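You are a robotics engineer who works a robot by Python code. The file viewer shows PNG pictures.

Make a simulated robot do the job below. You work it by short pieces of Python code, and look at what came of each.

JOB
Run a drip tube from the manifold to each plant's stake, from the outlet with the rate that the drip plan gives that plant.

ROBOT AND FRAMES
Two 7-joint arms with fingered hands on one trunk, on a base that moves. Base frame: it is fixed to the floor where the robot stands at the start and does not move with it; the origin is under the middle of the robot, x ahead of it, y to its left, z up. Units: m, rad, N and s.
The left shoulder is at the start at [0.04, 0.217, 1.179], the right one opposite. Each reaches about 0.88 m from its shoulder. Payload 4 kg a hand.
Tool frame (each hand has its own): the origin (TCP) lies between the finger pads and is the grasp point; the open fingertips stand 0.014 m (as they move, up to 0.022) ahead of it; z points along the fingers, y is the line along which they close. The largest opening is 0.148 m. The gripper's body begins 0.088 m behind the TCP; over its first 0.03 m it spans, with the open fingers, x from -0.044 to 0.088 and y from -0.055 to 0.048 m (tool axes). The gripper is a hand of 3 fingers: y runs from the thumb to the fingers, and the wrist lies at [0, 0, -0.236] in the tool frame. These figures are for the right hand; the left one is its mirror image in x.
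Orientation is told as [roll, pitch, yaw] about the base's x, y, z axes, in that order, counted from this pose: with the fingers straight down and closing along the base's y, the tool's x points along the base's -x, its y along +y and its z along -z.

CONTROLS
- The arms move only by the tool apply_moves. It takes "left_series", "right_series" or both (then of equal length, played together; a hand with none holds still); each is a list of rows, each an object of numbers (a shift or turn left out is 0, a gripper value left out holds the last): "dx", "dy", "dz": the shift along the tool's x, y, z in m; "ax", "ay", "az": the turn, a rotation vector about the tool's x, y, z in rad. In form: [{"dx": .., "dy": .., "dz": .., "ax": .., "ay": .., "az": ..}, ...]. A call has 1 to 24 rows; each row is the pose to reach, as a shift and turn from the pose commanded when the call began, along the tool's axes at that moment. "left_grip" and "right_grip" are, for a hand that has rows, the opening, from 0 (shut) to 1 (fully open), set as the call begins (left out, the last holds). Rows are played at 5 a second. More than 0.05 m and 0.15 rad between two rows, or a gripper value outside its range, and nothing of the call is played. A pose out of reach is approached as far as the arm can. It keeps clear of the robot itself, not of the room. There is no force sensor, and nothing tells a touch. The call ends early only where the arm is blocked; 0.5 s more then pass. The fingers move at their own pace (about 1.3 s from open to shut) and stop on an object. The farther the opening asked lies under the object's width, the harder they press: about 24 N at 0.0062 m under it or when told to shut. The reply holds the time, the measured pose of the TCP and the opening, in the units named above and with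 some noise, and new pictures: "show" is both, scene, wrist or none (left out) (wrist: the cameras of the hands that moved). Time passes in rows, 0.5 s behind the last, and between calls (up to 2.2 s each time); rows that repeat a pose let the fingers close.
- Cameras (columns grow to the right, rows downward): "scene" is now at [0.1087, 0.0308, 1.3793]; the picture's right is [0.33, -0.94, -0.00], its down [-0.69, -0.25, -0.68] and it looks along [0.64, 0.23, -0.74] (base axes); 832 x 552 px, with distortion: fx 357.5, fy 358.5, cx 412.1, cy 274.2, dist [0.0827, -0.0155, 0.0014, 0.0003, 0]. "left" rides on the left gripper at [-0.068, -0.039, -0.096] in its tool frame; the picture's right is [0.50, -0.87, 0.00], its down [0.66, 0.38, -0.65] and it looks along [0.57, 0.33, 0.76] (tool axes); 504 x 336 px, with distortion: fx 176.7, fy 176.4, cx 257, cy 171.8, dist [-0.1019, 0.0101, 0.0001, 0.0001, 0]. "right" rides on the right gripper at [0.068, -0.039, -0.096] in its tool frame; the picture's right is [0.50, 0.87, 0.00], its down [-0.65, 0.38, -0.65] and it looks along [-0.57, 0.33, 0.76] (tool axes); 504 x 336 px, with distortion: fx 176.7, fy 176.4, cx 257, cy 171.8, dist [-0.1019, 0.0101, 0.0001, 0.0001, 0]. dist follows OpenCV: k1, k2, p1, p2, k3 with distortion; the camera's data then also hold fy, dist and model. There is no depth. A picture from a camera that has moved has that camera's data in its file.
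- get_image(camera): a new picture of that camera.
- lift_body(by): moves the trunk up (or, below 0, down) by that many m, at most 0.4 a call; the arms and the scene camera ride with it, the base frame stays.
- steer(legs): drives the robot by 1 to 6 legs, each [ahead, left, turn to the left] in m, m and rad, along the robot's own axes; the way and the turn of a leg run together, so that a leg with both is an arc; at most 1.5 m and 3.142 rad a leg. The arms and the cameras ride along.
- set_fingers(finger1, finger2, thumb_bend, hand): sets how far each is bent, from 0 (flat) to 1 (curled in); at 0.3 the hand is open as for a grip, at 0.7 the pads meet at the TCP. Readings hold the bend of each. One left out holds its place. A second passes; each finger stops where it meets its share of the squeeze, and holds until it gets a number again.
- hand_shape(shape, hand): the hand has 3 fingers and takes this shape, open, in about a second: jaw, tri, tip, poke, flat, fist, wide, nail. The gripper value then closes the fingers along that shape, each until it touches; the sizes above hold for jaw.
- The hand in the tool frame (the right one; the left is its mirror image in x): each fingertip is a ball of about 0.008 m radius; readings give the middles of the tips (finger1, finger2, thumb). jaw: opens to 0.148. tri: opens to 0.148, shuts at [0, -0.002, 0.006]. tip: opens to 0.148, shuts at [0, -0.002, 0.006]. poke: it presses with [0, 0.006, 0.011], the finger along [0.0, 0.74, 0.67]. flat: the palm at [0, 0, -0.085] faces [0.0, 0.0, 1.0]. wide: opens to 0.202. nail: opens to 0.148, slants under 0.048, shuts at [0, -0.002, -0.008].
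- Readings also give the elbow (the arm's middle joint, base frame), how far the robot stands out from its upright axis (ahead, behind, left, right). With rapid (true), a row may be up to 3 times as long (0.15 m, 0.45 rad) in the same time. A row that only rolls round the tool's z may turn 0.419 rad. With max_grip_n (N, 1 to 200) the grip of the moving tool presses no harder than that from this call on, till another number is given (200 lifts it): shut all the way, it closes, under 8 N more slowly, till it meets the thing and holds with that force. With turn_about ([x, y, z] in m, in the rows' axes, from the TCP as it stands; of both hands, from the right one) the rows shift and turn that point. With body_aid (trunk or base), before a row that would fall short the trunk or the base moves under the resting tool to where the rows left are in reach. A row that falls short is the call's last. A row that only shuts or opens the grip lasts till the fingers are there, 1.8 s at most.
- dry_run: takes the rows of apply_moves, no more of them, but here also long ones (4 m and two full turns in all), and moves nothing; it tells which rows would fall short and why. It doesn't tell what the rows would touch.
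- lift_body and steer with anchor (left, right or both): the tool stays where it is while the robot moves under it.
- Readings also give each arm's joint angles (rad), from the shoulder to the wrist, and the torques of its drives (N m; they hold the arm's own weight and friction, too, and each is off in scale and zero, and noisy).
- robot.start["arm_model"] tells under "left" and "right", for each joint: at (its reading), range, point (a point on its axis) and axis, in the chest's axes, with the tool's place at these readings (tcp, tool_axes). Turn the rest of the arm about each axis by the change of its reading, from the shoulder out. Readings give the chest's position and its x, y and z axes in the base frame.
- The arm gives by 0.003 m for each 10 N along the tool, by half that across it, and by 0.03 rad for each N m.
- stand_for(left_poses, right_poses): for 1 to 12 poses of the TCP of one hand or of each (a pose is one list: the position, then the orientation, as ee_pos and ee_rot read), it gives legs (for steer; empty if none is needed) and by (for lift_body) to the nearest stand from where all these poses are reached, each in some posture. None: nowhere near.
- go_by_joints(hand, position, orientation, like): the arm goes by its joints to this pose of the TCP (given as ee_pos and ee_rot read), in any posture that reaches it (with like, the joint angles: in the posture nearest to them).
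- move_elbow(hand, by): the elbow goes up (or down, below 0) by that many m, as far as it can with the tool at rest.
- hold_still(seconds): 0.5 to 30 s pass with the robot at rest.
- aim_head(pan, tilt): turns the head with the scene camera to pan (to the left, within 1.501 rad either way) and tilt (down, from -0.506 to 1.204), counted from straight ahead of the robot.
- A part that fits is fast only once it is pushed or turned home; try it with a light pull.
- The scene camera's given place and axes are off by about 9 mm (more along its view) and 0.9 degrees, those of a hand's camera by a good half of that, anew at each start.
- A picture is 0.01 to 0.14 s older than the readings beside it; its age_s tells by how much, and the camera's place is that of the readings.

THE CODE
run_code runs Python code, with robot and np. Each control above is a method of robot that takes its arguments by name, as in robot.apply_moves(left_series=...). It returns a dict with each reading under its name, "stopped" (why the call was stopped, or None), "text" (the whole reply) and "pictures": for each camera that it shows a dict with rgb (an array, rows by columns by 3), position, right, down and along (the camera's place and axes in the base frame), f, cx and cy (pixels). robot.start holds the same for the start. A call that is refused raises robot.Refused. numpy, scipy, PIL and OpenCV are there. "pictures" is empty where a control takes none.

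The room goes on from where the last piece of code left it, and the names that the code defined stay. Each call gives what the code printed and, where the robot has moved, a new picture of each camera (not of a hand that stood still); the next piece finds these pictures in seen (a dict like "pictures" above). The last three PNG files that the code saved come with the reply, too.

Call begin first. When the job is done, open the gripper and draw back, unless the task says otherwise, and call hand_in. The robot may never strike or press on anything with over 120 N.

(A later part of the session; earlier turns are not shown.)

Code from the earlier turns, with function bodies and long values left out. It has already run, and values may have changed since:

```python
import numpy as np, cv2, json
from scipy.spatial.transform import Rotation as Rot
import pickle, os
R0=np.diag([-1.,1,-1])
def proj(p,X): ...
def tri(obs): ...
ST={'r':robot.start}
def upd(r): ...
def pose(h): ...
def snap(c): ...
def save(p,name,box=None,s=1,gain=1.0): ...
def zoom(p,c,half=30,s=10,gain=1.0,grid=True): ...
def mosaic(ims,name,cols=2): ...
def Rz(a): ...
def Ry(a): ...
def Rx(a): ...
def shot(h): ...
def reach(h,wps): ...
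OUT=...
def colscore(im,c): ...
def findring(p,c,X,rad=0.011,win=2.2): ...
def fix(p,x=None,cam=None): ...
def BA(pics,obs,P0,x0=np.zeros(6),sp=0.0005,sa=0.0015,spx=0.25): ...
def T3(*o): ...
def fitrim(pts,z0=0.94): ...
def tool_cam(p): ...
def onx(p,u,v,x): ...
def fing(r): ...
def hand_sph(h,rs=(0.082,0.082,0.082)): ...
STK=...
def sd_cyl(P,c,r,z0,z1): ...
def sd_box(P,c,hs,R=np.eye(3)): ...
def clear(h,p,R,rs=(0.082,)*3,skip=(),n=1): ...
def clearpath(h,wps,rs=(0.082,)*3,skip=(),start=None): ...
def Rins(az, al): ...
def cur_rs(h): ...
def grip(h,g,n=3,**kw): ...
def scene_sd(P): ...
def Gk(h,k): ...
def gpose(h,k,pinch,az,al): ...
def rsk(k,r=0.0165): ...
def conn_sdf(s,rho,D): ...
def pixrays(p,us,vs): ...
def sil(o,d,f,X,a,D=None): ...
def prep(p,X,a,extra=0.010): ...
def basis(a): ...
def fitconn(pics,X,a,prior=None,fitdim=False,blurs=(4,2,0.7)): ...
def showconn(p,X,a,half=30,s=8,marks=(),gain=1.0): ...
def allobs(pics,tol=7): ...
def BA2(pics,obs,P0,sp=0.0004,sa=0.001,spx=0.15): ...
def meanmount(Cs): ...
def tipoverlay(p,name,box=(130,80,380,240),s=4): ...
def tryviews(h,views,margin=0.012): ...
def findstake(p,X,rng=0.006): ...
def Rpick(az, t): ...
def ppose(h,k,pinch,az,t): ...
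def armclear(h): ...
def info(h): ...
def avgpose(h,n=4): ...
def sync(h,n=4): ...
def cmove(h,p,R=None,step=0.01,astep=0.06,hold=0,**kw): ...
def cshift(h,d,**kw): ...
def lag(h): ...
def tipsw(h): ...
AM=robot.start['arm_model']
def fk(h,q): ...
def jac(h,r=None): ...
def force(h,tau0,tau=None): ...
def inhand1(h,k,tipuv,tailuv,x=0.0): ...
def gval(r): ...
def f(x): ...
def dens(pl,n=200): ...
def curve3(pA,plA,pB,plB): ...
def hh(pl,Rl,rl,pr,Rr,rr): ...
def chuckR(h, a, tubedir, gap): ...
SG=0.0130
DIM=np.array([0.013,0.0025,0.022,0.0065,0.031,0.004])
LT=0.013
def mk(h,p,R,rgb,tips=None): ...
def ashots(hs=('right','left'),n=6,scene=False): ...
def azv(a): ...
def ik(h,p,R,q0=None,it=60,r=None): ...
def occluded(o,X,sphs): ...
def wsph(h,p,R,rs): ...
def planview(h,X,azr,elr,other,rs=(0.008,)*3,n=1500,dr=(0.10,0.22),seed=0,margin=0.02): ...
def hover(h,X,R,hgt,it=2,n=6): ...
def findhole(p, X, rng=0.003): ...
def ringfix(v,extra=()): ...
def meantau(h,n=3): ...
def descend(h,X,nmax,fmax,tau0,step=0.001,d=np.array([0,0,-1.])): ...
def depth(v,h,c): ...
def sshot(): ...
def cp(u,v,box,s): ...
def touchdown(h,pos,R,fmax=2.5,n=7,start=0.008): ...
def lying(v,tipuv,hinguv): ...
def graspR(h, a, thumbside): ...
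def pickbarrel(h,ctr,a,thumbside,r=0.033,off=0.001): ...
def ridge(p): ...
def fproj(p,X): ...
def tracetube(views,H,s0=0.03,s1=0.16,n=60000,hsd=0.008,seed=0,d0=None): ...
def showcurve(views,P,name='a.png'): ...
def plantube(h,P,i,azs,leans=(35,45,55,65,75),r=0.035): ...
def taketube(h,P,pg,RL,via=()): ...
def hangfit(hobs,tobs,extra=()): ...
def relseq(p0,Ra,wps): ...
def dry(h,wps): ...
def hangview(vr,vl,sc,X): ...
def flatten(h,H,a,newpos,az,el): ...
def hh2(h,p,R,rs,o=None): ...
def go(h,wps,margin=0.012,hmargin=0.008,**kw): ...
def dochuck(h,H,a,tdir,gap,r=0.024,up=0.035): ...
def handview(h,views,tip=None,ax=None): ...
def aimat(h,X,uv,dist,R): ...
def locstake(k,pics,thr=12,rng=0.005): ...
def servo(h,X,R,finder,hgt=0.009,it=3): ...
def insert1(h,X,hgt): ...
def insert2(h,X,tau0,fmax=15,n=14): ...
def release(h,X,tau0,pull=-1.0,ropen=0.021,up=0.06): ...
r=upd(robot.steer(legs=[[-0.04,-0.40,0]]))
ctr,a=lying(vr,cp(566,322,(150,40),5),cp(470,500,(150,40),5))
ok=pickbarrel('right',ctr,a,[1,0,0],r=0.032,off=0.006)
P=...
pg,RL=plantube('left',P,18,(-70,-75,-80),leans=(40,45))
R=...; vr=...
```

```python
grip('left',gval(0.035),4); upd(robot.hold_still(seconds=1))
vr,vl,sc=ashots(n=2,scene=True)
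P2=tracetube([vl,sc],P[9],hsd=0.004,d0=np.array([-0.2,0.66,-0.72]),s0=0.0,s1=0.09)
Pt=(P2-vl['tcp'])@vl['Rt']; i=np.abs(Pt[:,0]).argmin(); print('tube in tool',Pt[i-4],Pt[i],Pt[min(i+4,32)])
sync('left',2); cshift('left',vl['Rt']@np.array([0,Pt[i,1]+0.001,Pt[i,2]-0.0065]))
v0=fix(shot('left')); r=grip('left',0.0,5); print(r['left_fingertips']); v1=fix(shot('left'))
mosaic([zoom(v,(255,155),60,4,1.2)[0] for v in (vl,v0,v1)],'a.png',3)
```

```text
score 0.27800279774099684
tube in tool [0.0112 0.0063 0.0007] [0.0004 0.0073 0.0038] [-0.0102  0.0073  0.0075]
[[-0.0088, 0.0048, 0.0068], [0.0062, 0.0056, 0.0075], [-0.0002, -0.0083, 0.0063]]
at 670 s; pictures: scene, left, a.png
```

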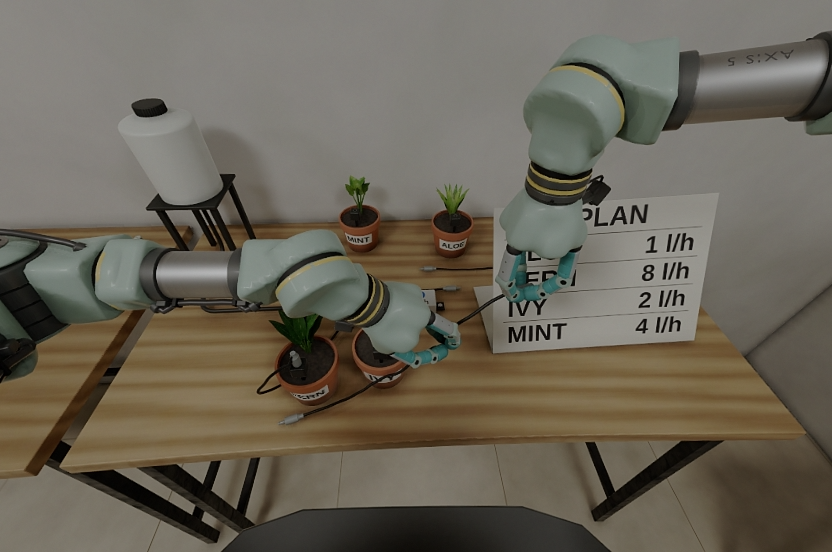

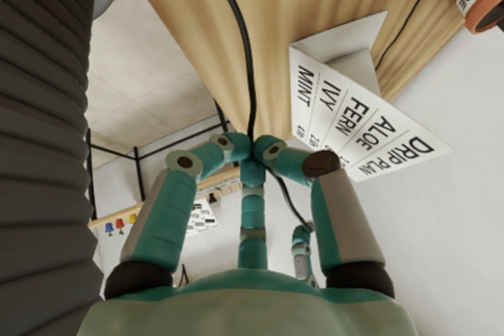

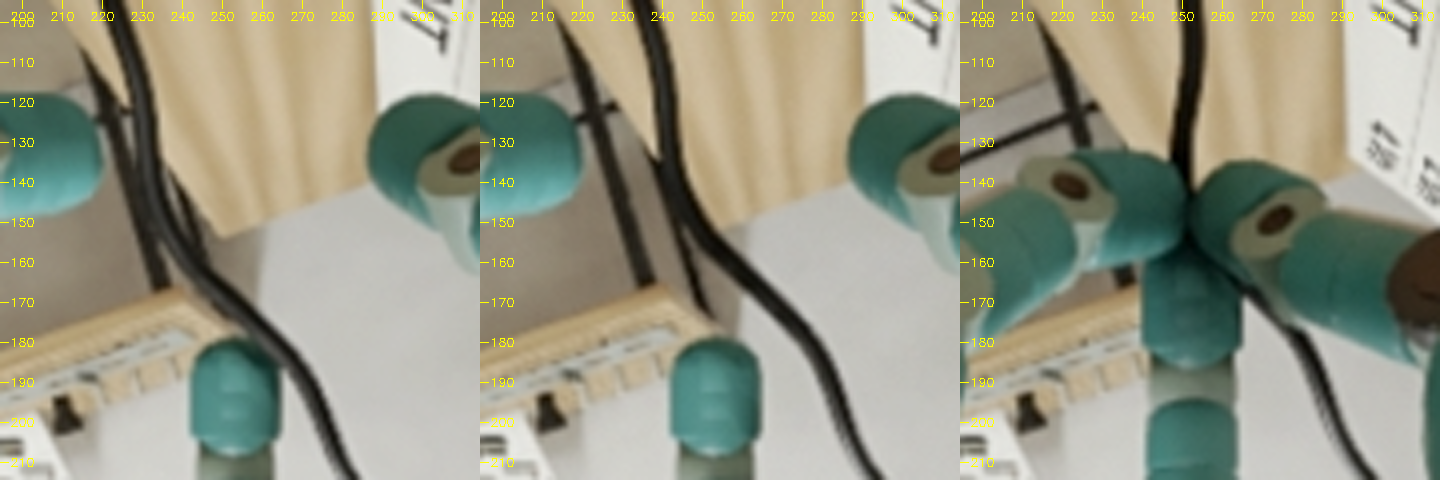

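```python
def letgo(h,d=(0,-0.02,0.04),guess=(0.02,-0.10,0.03)):
    oh='right' if h=='left' else 'left'
    grip(h,gval(0.05),5); upd(robot.hold_still(seconds=1))
    p,R=pose(h); go(h,[(p+d,R)],step=0.015); upd(robot.hold_still(seconds=2))
    vr,vl,sc=ashots(n=2,scene=True); print(ST['r'][oh+'_fingertips'])
    hangview(vr,vl,sc,pose(oh)[0]+guess); return vr,vl,sc
vr,vl,sc=letgo('right')
```

```text
[[-0.0088, 0.0048, 0.0068], [0.0066, 0.0049, 0.006], [0.0, -0.0078, 0.007]]
at 678 s; pictures: scene, right, a.png
```

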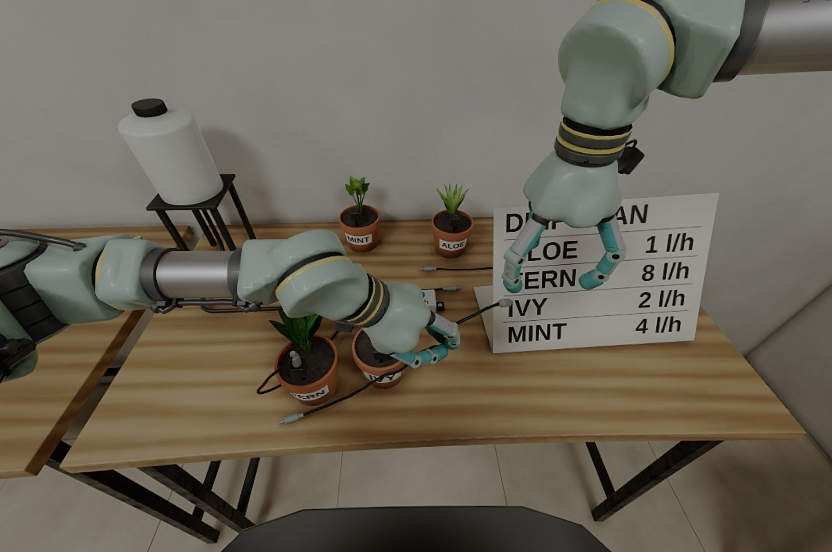

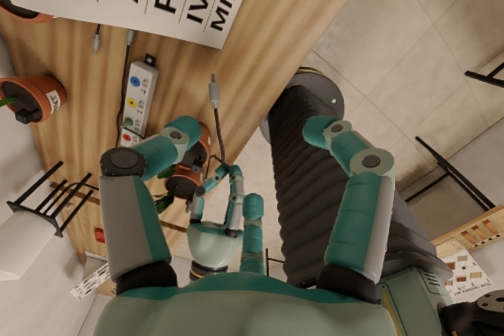

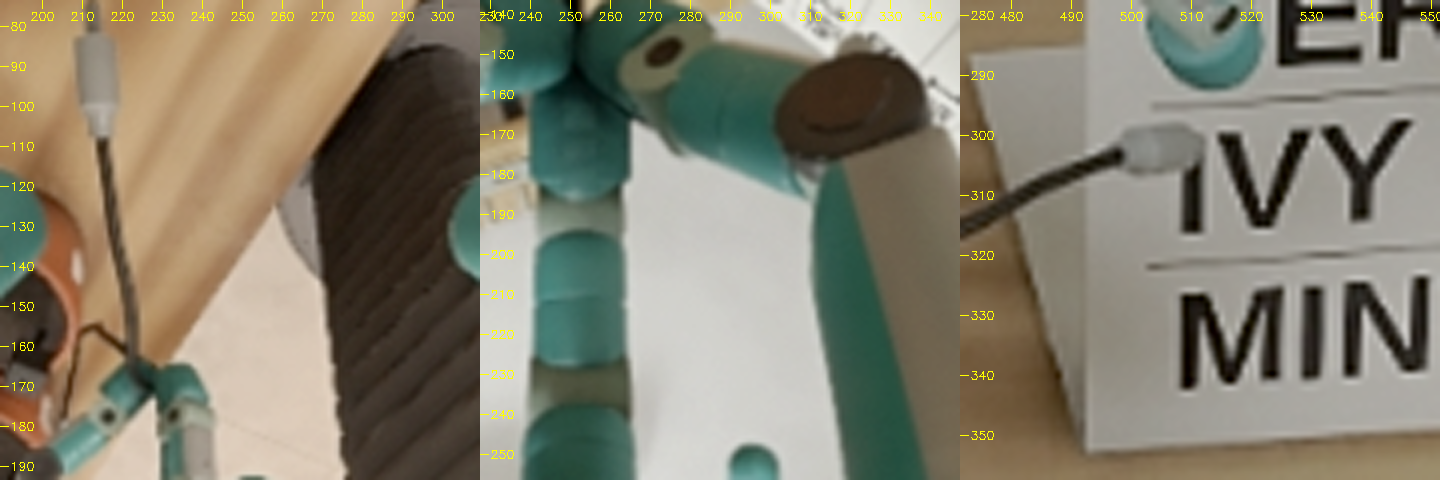

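```python
H,a=hangfit([(vr,215,108),(sc,498.5,303)],[(vr,212.7,73.5),(sc,513,303)])
mosaic([showconn(vr,H+a*0.031,a,30,8,gain=1.3),showconn(vl,H+a*0.031,a,30,8,gain=1.3),showconn(sc,H+a*0.031,a,20,12,gain=1.5)],'a.png',3)
print(H-vl['tcp'])
```

```text
hinge [0.5279 0.0096 1.0681] [[0.2, -0.1], [-0.2, -0.1]]
axis [ 0.4872 -0.6939 -0.5303] 57.97638845800902 [ 1.   0.1 -0.9 -1.1  0.3 -0.4]
[ 0.0718 -0.0948  0.0028]
at 678 s; pictures: a.png
```

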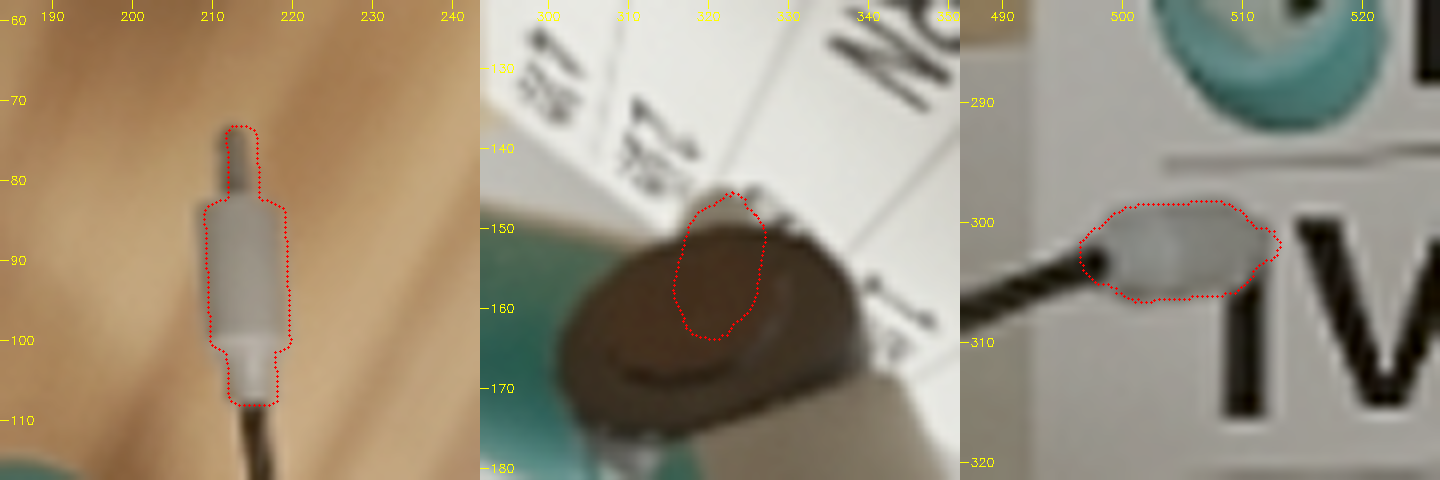

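```python
ims=[]
def peek():
    s=sshot(); v=fix(shot('right')); X=pose('left')[0]+[0.05,-0.08,0.0]
    ims.append(zoom(v,np.clip(proj(v,X),0,[500,330]),50,4,1.3)[0]); ims.append(zoom(s,proj(s,X),50,4,1.4)[0])
peek(); upd(robot.hold_still(seconds=10)); peek()
# side view of the two plugged ends
p,R=pose('right'); go('right',[(p+[0,-0.02,0.05],R)])
pl,Rl=pose('left'); go('left',[(pl+[0,0,0.02],Rot.from_rotvec(np.array([-0.8,-0.6,0])*0.35).as_matrix()@Rl)],step=0.015,astep=0.06); upd(robot.hold_still(seconds=2)); peek()
mosaic(ims[::2]+ims[1::2],'a.png',3)
vl=fix(shot('left')); sc=sshot()
mosaic([zoom(sc,proj(sc,OUT['green']),30,8,1.5)[0],zoom(sc,proj(sc,STK['fern']),40,6,1.5)[0]],'b.png',2)
```

```text
at 695 s; pictures: scene, right, left, a.png, b.png
```

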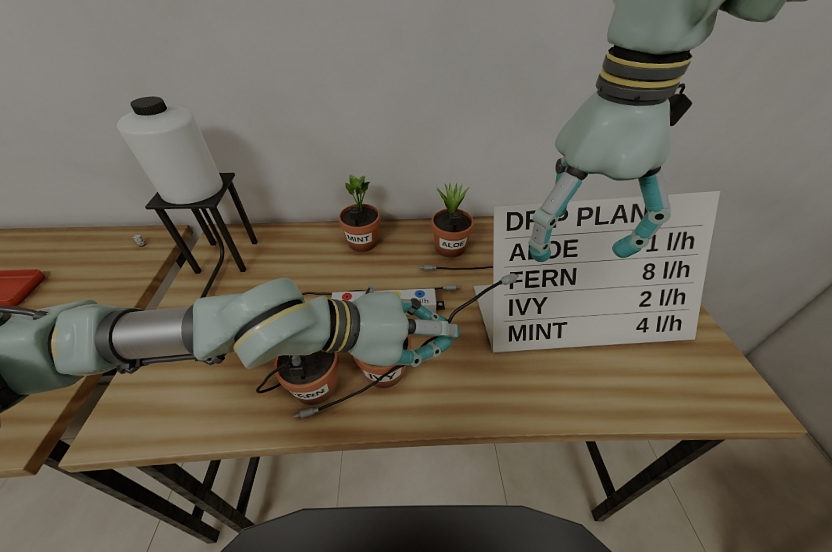

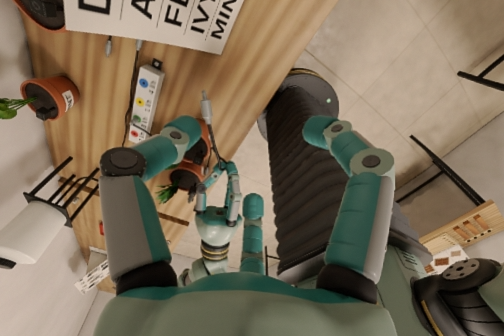

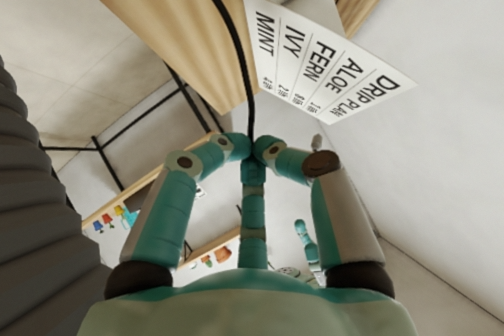

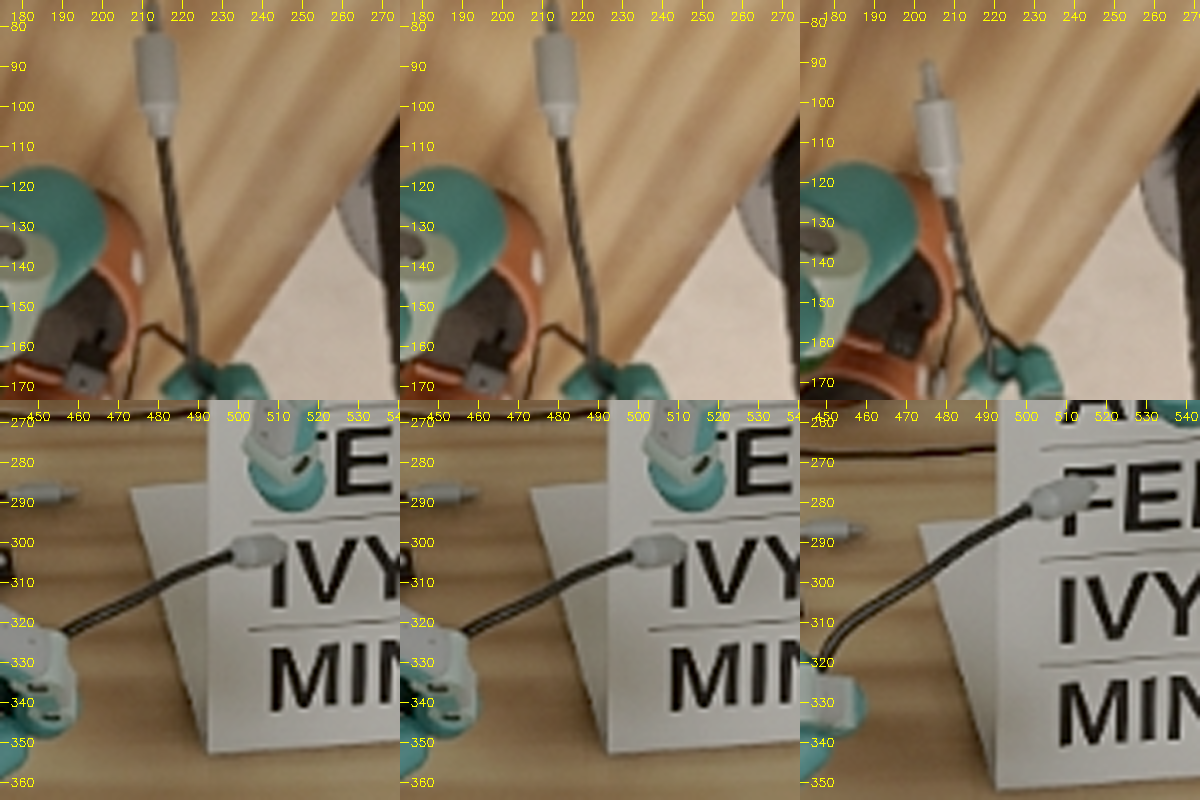

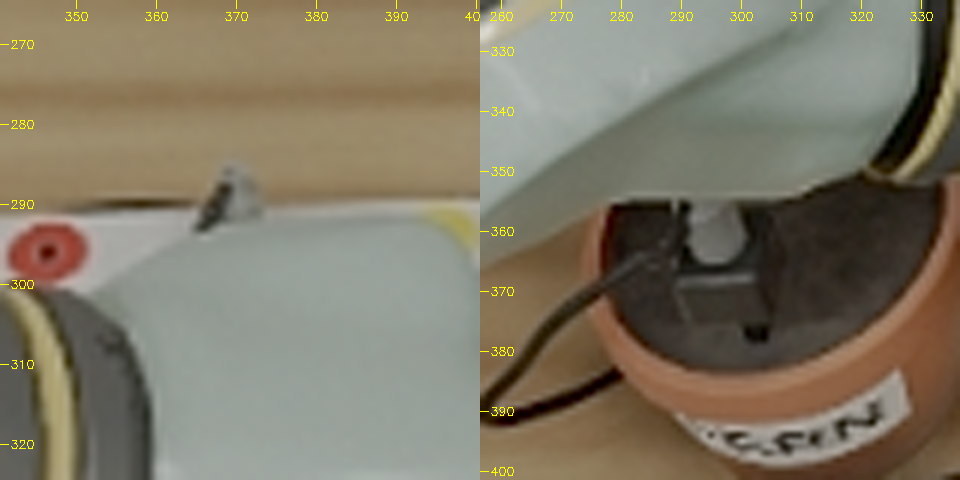

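```python
import inspect
print(info('left'),info('right'))
```

```text
left [0.456, 0.1037, 1.0861] q [1.14, 0.672, -1.45, 2.265, -2.608, 0.833, 1.768] elbow [0.3481, 0.5702, 1.1924] arm (0.1491, 'plug_fern') hand (0.0672, 'plant_ivy', 'cam')
right [0.488, -0.0417, 1.2384] q [2.149, 0.681, -1.878, 1.84, -1.712, 1.854, 0.44] elbow [0.3289, -0.2703, 1.4728] arm (0.3637, 'board') hand (0.1977, 'column', 'f24')
None None
at 695 s; pictures: none, as the robot has not moved
```

```python
vr,vl,sc=ashots(n=2,scene=True)
save(sc,'s.png',(0,0,832,552),2,1.3) if False else None
```

```text
at 696 s; pictures: scene
```

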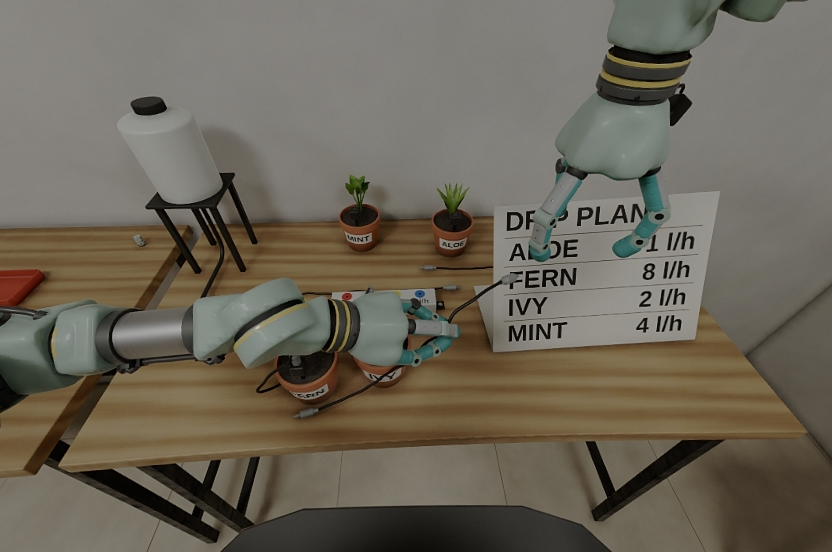

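```python
from PIL import Image
Image.fromarray(vr['rgb']).resize((1008,672),Image.BICUBIC).save('r.png'); Image.fromarray(vl['rgb']).resize((1008,672),Image.BICUBIC).save('l.png')
```

```text
at 696 s; pictures: r.png, l.png
```

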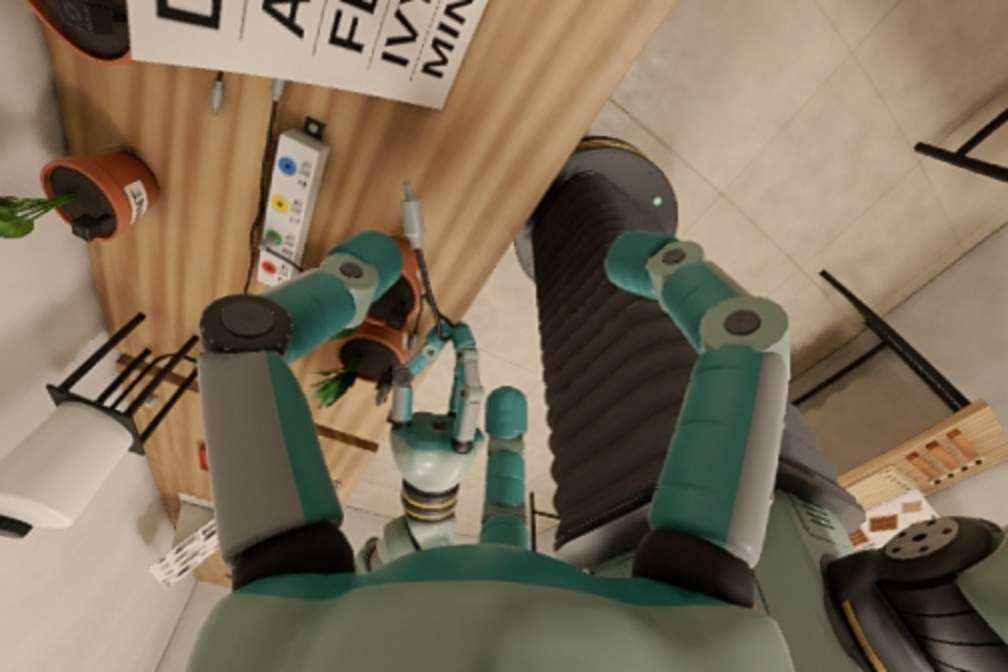

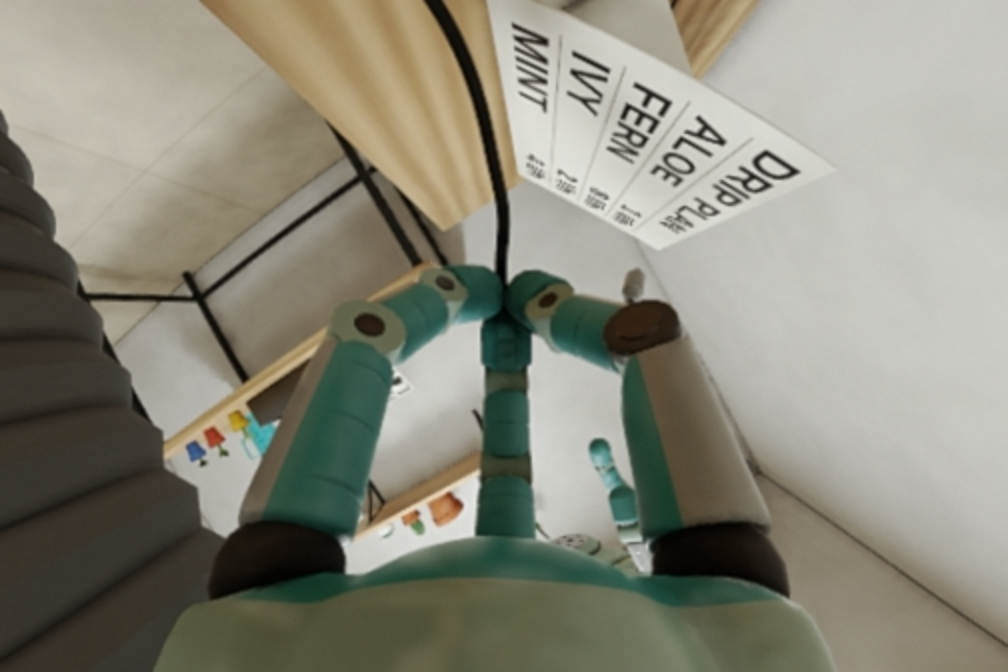

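```python
import types
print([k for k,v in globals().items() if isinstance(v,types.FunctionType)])
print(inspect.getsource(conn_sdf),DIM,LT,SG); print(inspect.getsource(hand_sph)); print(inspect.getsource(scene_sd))
mosaic([zoom(vr,(206,108),25,10,1.3)[0],zoom(vl,(316,145),25,10,1.2)[0],zoom(sc,(505,281),25,10,1.5)[0]],'a.png',3)
```

```text
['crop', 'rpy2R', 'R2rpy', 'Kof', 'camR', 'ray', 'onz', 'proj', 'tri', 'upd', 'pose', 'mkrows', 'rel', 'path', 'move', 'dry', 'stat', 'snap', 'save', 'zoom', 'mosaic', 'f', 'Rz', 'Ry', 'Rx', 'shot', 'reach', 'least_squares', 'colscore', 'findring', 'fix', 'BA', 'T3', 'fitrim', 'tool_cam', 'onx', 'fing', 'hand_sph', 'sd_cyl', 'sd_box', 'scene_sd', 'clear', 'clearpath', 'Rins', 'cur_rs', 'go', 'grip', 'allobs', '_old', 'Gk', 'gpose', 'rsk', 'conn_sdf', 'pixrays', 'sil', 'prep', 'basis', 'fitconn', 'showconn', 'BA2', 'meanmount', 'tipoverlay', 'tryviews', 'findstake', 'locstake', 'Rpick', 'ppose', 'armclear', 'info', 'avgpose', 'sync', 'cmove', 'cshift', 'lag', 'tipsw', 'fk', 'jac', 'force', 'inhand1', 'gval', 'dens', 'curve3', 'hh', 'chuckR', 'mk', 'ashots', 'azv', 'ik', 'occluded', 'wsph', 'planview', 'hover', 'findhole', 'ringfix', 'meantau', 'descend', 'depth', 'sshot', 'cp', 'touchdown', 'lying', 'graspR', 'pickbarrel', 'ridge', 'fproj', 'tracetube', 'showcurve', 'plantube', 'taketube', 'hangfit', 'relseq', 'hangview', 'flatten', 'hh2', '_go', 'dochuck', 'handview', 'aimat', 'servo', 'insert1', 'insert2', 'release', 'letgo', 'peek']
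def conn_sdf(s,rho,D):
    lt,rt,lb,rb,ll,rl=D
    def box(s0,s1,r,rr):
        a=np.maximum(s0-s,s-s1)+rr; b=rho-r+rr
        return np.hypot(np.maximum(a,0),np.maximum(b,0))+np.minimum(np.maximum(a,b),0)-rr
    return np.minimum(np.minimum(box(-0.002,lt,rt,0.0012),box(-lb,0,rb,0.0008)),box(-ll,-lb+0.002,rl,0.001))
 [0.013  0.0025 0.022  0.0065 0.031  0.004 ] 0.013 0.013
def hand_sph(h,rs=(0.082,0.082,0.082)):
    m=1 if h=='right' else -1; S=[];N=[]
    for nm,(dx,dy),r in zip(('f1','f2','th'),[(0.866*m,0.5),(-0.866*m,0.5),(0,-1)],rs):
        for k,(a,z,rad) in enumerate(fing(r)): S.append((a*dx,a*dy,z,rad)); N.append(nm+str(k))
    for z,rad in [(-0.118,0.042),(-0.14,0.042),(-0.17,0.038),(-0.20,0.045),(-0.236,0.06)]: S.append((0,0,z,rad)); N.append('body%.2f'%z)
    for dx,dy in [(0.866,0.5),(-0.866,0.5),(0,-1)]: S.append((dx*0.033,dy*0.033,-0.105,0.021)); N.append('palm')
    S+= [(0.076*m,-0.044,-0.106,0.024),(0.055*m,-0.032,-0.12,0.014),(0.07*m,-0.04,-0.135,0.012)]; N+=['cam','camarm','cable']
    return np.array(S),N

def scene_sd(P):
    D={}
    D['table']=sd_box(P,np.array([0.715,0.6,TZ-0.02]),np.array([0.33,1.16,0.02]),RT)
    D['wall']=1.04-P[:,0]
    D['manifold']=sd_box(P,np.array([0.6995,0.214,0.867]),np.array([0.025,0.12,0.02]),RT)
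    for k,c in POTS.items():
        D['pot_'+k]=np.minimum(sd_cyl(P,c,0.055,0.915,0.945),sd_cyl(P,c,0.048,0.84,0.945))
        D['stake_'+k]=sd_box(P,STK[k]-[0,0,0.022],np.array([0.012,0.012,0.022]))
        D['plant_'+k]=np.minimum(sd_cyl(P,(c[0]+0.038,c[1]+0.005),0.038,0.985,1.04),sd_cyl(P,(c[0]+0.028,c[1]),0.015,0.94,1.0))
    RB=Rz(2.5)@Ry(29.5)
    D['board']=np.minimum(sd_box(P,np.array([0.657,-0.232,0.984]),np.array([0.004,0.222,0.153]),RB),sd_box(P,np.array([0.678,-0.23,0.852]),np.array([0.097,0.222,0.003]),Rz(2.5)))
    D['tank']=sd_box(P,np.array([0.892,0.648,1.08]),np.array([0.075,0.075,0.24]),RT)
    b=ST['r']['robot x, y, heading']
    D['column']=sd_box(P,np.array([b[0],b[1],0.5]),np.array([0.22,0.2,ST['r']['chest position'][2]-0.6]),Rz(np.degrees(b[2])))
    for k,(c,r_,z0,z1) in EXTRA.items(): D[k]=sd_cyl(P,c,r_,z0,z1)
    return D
at 696 s; pictures: a.png
```

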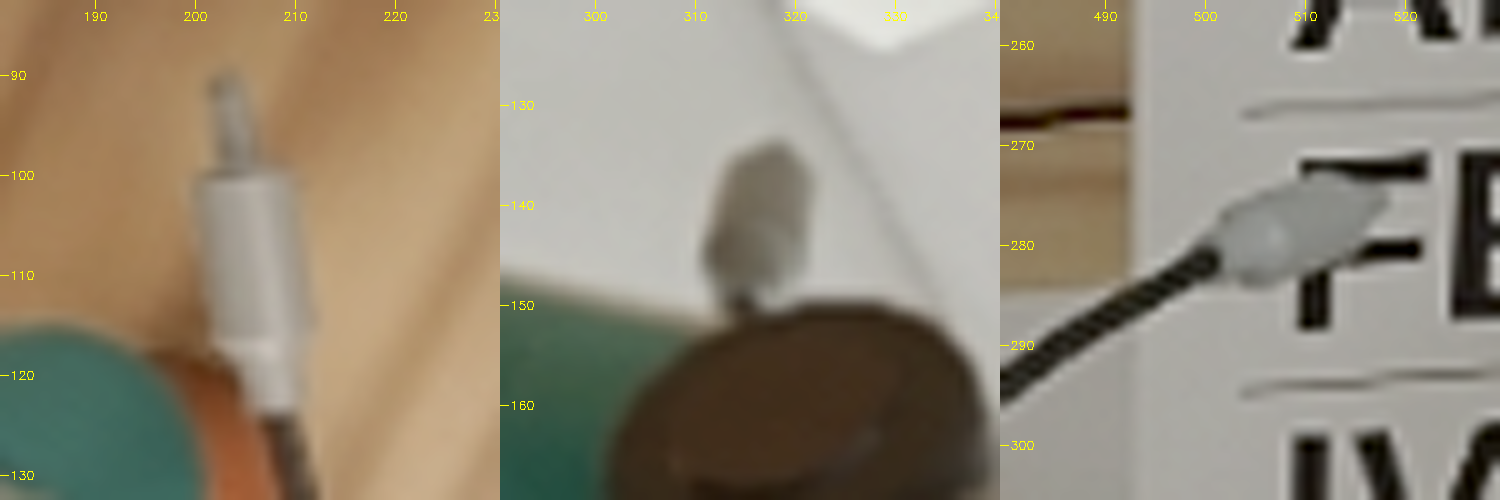

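```python
H,e=tri([(vr,208.2,124),(vl,314.6,149),(sc,501,281.3)]); print(H,np.round(e,1))
T,e=tri([(vr,202.7,89.5),(sc,518,275.3)]); print(T,np.round(e,1),np.linalg.norm(T-H),proj(vl,T))
a=(T-H)/np.linalg.norm(T-H); print(a)
pL,RL=pose('left'); print(pL,RL.round(2), ST['r']['left_fingertips'])
```

```text
[0.526  0.015  1.1149] [[ 0.7 -0.9]
 [ 1.4  0.8]
 [-0.7  0.7]]
[ 0.5522 -0.0188  1.1025] [[ 0.4 -0.2]
 [-0.3 -0.3]] 0.04455154601262432 [319.7229 134.0367]
[ 0.5898 -0.7587 -0.2765]
[0.456  0.1037 1.0861] [[ 0.06 -0.95  0.3 ]
 [-0.52 -0.29 -0.8 ]
 [ 0.85 -0.11 -0.51]] [[-0.0088, 0.0048, 0.0068], [0.0072, 0.0043, 0.0074], [0.0, -0.0078, 0.007]]
at 696 s; pictures: none, as the robot has not moved
```

```python
def tchuck(h,H,a,w,beta,gap=90,sg=0.016):
    # hand body leans toward w (perp. to a) by beta; tube leaves through 'gap'
    w=w-a*(w@a); w/=np.linalg.norm(w); b=np.radians(beta)
    d=a*np.cos(b)-w*np.sin(b); R=chuckR(h,d,-a,gap)
    ring=H+a*(0.031-sg); g=-a-d*(-a@d); g/=np.linalg.norm(g)
    return ring-d*0.006-g*0.0013*(beta/30)**2,R
def wdir(a,phi):
    u=np.array([0,0,1.])-a*a[2]; u/=np.linalg.norm(u); return Rot.from_rotvec(a*np.radians(phi)).apply(u)
def tubeclear(h,p,R,rs,P):
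    S=wsph(h,p,R,rs); D=np.linalg.norm(P[:,None]-S[None,:,:3],axis=2)-S[None,:,3]-0.00225
    return round(float(D.min()),4)
PA=tracetube([vr,sc],H,0.01,0.11,d0=-a,hsd=0.002); print(PA[::4])
rs=(0.024,)*3
for beta in (20,25,30):
  for phi in (-90,-60,-30,0,30,60,90):
    for gap in (90,210):
        p,R=tchuck('right',H,a,wdir(a,phi),beta,gap)
        c=hh2('right',p,R,rs); c2=clear('right',p,R,rs); q,e,el=ik('right',p,R)
        if c[0]>0.0: print(beta,phi,gap,c,c2[:2],tubeclear('right',p,R,rs,PA),np.round(q,2),round(e,4))
print(AM['right']['range'])
```

```text
score 0.3387340864053168
[[0.5263 0.0148 1.115 ]
 [0.5176 0.0249 1.1181]
 [0.5089 0.0354 1.1203]
 [0.5005 0.0462 1.1214]
 [0.4922 0.0572 1.1211]
 [0.4844 0.0683 1.119 ]
 [0.4774 0.0792 1.1145]
 [0.4716 0.0893 1.1073]
 [0.4677 0.0975 1.097 ]]
20 0 90 (0.0099, 'body-0.14', 'body-0.24') (0.105, 'column') 0.0121 [ 1.93  0.04 -2.23  1.95 -2.56  2.14  2.02] 0.0003
20 0 210 (0.0099, 'body-0.14', 'body-0.24') (0.105, 'column') 0.0121 [ 2.05 -0.06 -2.38  1.95 -2.32  1.86  0.12] 0.0001
20 30 90 (0.0085, 'f23', 'body-0.14') (0.0688, 'column') 0.012 [ 1.9   0.1  -2.22  2.11 -2.83  2.25  2.53] 0.0005
20 30 210 (0.0085, 'f23', 'body-0.14') (0.0688, 'column') 0.012 [ 2.05 -0.04 -2.4   2.11 -2.54  1.89  0.74] 0.0
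25 -30 90 (0.0132, 'body-0.14', 'body-0.24') (0.112, 'plant_ivy') 0.0118 [ 1.96 -0.05 -2.29  1.73 -2.28  2.08  1.44] 0.0
25 -30 210 (0.0132, 'body-0.14', 'body-0.24') (0.112, 'plant_ivy') 0.0118 [ 2.03 -0.12 -2.4   1.73 -2.1   1.9  -0.56] 0.0001
25 0 90 (0.0296, 'palm', 'body-0.24') (0.1173, 'column') 0.0117 [ 1.94  0.1  -2.18  1.96 -2.51  2.08  2.  ] 0.0001
25 0 210 (0.0296, 'palm', 'body-0.24') (0.1173, 'column') 0.0117 [ 2.05  0.01 -2.33  1.96 -2.29  1.82  0.08] 0.0
25 30 90 (0.0207, 'f23', 'body-0.14') (0.0723, 'column') 0.0116 [ 1.9   0.17 -2.17  2.15 -2.83  2.18  2.52] 0.0005
25 30 210 (0.0207, 'f23', 'body-0.14') (0.0723, 'column') 0.0116 [ 2.06  0.04 -2.36  2.15 -2.56  1.84  0.73] 0.0005
25 60 90 (0.0088, 'f23', 'body-0.14') (0.0302, 'column') 0.0116 [ 1.93  0.09 -2.33  2.28 -2.83  2.25  2.97] 0.1092
25 60 210 (0.0088, 'f23', 'body-0.14') (0.0302, 'column') 0.0116 [ 2.04 -0.06 -2.5   2.27 -2.83  1.97  1.38] 0.0005
30 -60 90 (0.013, 'body-0.14', 'body-0.24') (0.103, 'plant_ivy') 0.0115 [ 1.92 -0.23 -2.47  1.45 -2.1   2.16  0.79] 0.0
30 -60 210 (0.013, 'body-0.14', 'body-0.24') (0.0581, 'plant_ivy') 0.0115 [ 1.95 -0.27 -2.53  1.44 -1.99  2.07 -1.27] 0.0
30 -30 90 (0.0331, 'body-0.14', 'body-0.24') (0.1131, 'plant_ivy') 0.0116 [ 1.95 -0.01 -2.26  1.69 -2.22  2.06  1.39] 0.0
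30 -30 210 (0.0331, 'body-0.14', 'body-0.24') (0.1131, 'plant_ivy') 0.0116 [ 2.02 -0.07 -2.36  1.69 -2.06  1.89 -0.62] 0.0002
30 0 90 (0.0413, 'f23', 'body-0.12') (0.1266, 'plant_ivy') 0.0116 [ 1.94  0.16 -2.14  1.96 -2.46  2.03  1.97] 0.0
30 0 210 (0.0413, 'f23', 'body-0.12') (0.1266, 'plant_ivy') 0.0116 [ 2.05  0.08 -2.29  1.95 -2.26  1.78  0.03] 0.0
30 30 90 (0.0328, 'f23', 'body-0.12') (0.0779, 'column') 0.0114 [ 1.89  0.26 -2.12  2.19 -2.83  2.12  2.5 ] 0.0
30 30 210 (0.0328, 'f23', 'body-0.12') (0.0779, 'column') 0.0114 [ 2.06  0.13 -2.33  2.19 -2.58  1.78  0.71] 0.0004
30 60 90 (0.0211, 'f23', 'body-0.14') (0.0252, 'column') 0.0115 [ 1.94  0.15 -2.33  2.35 -2.83  2.18  2.97] 0.1271
30 60 210 (0.0211, 'f23', 'body-0.14') (0.0252, 'column') 0.0115 [ 2.09 -0.07 -2.54  2.33 -2.83  1.83  1.51] 0.0113
30 90 90 (0.01, 'f23', 'body-0.14') (0.0013, 'column') 0.0116 [ 1.92  0.07 -2.35  2.44 -2.83  2.53  2.97] 0.3133
30 90 210 (0.01, 'f23', 'body-0.14') (0.0013, 'column') 0.0116 [ 2.04 -0.36 -2.54  2.33 -2.83  2.04  2.2 ] 0.0908
[[-1.15192, 2.96706], [-0.40143, 2.56563], [-2.56563, 2.56563], [0.03491, 2.51327], [-2.86234, 2.86234], [-2.86234, 2.86234], [-3.00197, 3.00197]]
at 696 s; pictures: none, as the robot has not moved
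```

```python
w=wdir(a,3); pC,RC=tchuck('right',H,a,w,22,210); rs=(0.027,)*3
print(hh2('right',pC,RC,rs),clear('right',pC,RC,rs))
grip('right',gval(0.027),3)
pre=pC+w*0.06
print(dry('right',[(pre+[0,0,0.03],RC),(pre,RC),(pC,RC)])[:300])
go('right',[(pre+[0,0,0.03],RC),(pre,RC)]); info('right')
vr,vl,sc=ashots(n=2,scene=True)
Xs=H+a*0.031
mosaic([showconn(v,Xs,a,30,8,gain=1.3) for v in (vr,vl,sc)],'a.png',3)
```

```text
(0.0184, 'palm', 'body-0.24') (0.1061, 'column', 'body-0.24')
every row is in reach
right fingertips at the last pose, as now bent (base frame): [[0.545, -0.009, 1.133], [0.513, -0.003, 1.101], [0.55, 0.025, 1.103]]
right [0.5402, -0.008, 1.1737] q [2.192, 0.052, -2.318, 2.016, -2.269, 1.845, 0.054] elbow [0.3819, -0.0614, 1.5167] arm (0.2494, 'plant_ivy') hand (0.1373, 'column', 'body-0.24')
at 703 s; pictures: scene, right, a.png
```

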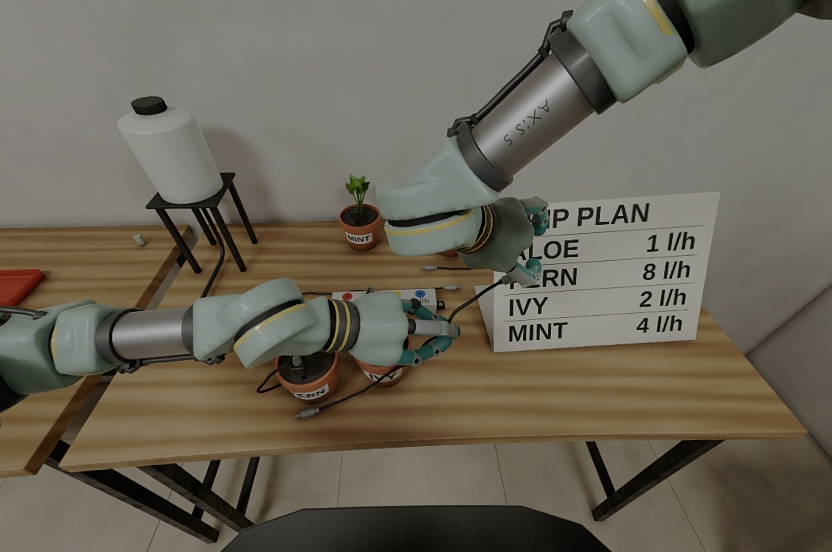

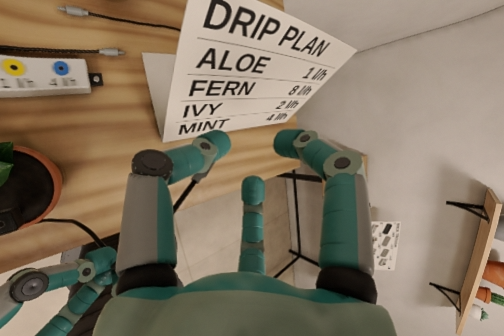

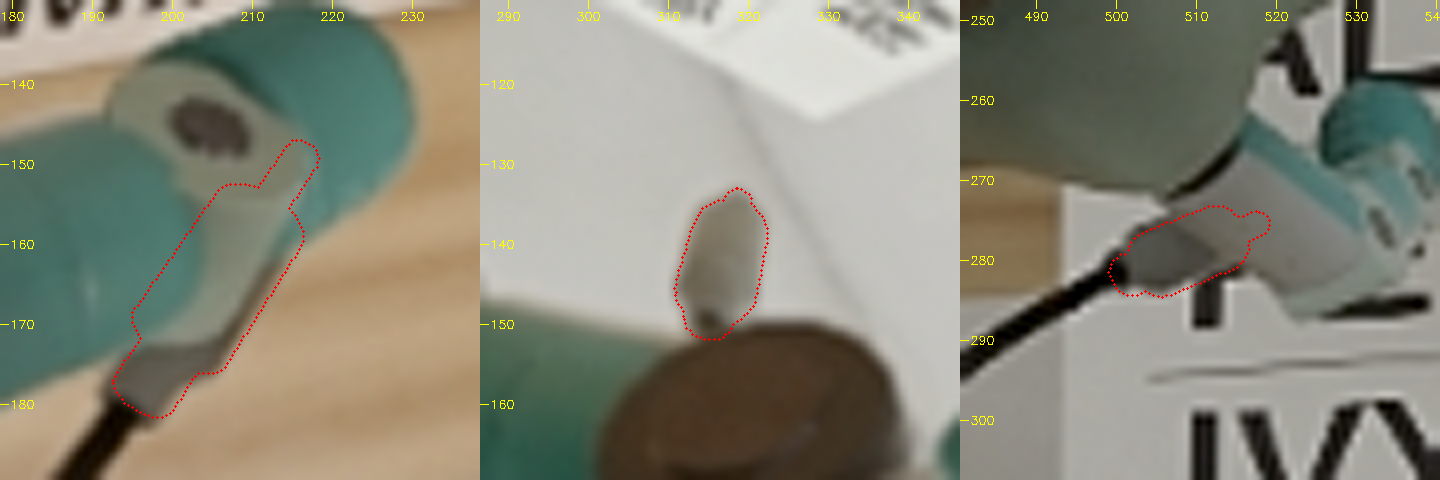

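```python
go('right',[(pC,RC)],step=0.012)
p,R=sync('right',3); cmove('right',pC,RC); print((pC-p)*1000)
vr,vl,sc=ashots(n=2,scene=True)
mosaic([showconn(v,Xs,a,30,8,gain=1.3) for v in (vr,vl,sc)],'a.png',3); info('right')
```

```text
[-0.069  -1.5801 -0.4361]
right [0.5327, 0.0058, 1.1139] q [2.058, -0.019, -2.354, 1.998, -2.335, 1.848, 0.18] elbow [0.4055, -0.0379, 1.4662] arm (0.1976, 'plant_ivy') hand (0.1065, 'column', 'body-0.24')
at 708 s; pictures: scene, right, a.png
```

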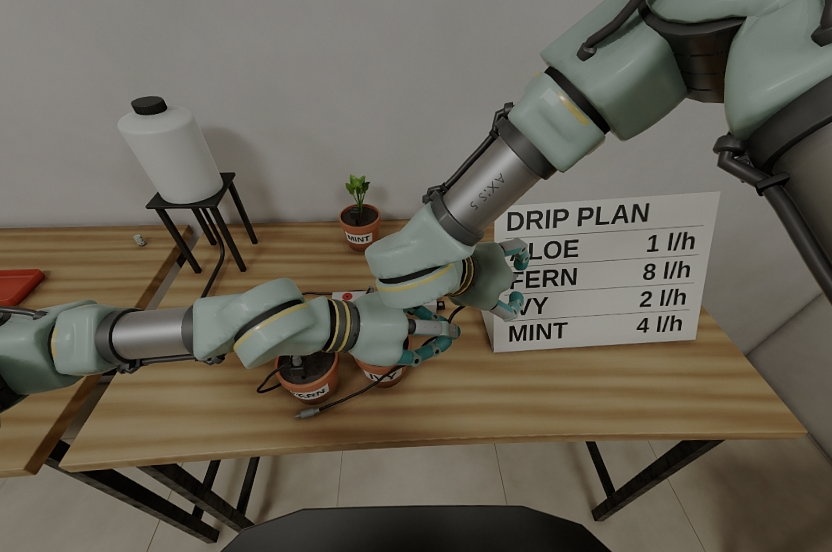

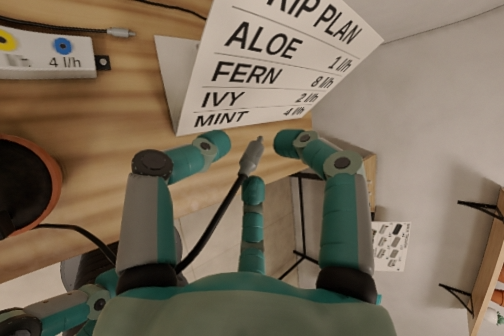

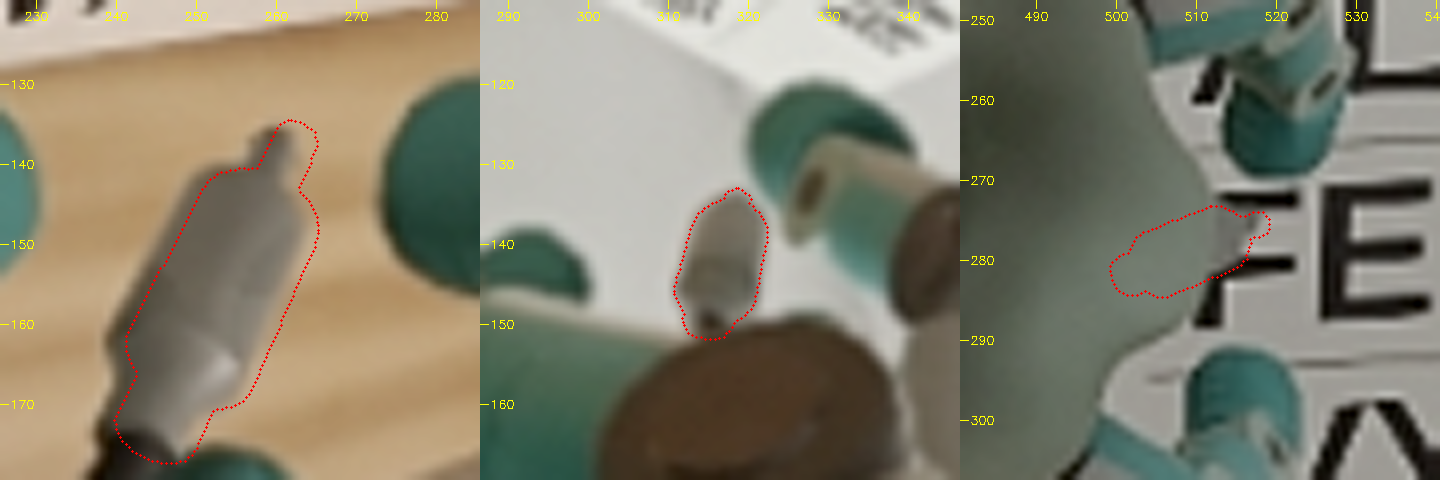

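```python
r=grip('right',0.0,5); print(r['right_gripper_width'],r['right_fingertips'])
vr,vl,sc=ashots(n=3,scene=True); print(ST['r']['right_fingertips'])
mosaic([showconn(v,Xs,a,30,8,gain=1.4) for v in (vr,vl,sc)],'a.png',3)
```

```text
0.0105 [[0.0111, 0.006, 0.0051], [-0.0095, 0.0061, 0.0049], [-0.0011, -0.0109, 0.0055]]
[[0.0111, 0.006, 0.0051], [-0.0098, 0.0053, 0.0051], [-0.0011, -0.0109, 0.0055]]
at 712 s; pictures: scene, right, a.png
```

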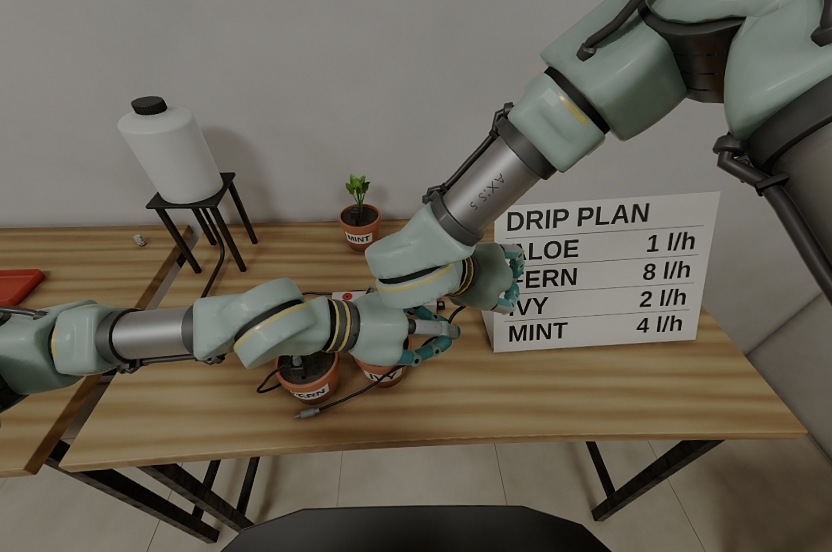

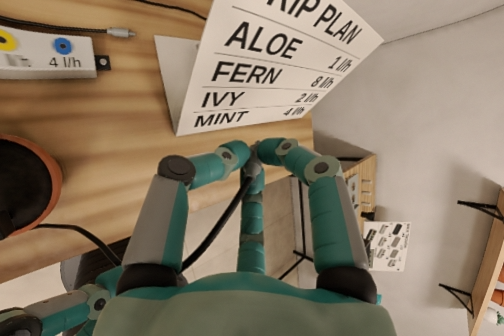

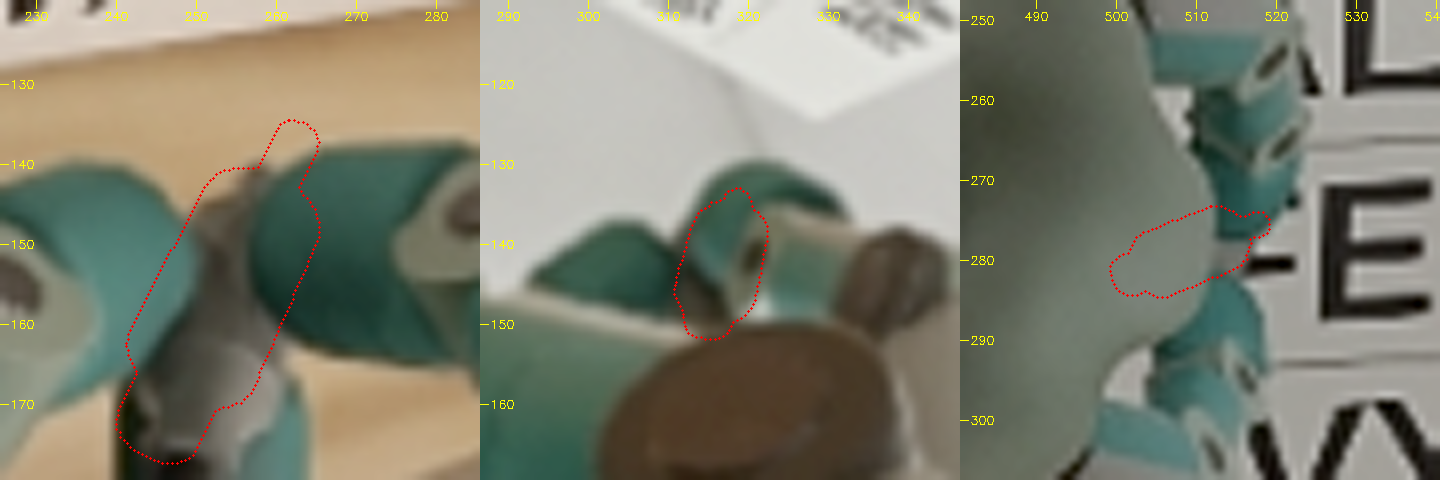

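```python
grip('left',gval(0.03),4)
p,R=pose('left')
go('left',[(p+[-0.005,0.06,0.0],R),(p+[0.0,0.16,0.06],R)],step=0.02); info('left')
vr,vl,sc=ashots(n=2,scene=True); print(ST['r']['right_fingertips'])
mosaic([zoom(vr,(253,155),30,8,1.4)[0]],'a.png',1)
```

```text
left [0.4585, 0.266, 1.1477] q [1.415, 1.168, -1.576, 2.304, -1.733, 0.548, 1.155] elbow [0.2397, 0.6913, 1.2945] arm (0.2171, 'plant_fern') hand (0.0965, 'plant_fern', 'cam')
[[0.012, 0.0061, 0.0046], [-0.0102, 0.0052, 0.0056], [-0.0011, -0.0109, 0.0055]]
at 721 s; pictures: scene, left, a.png
```

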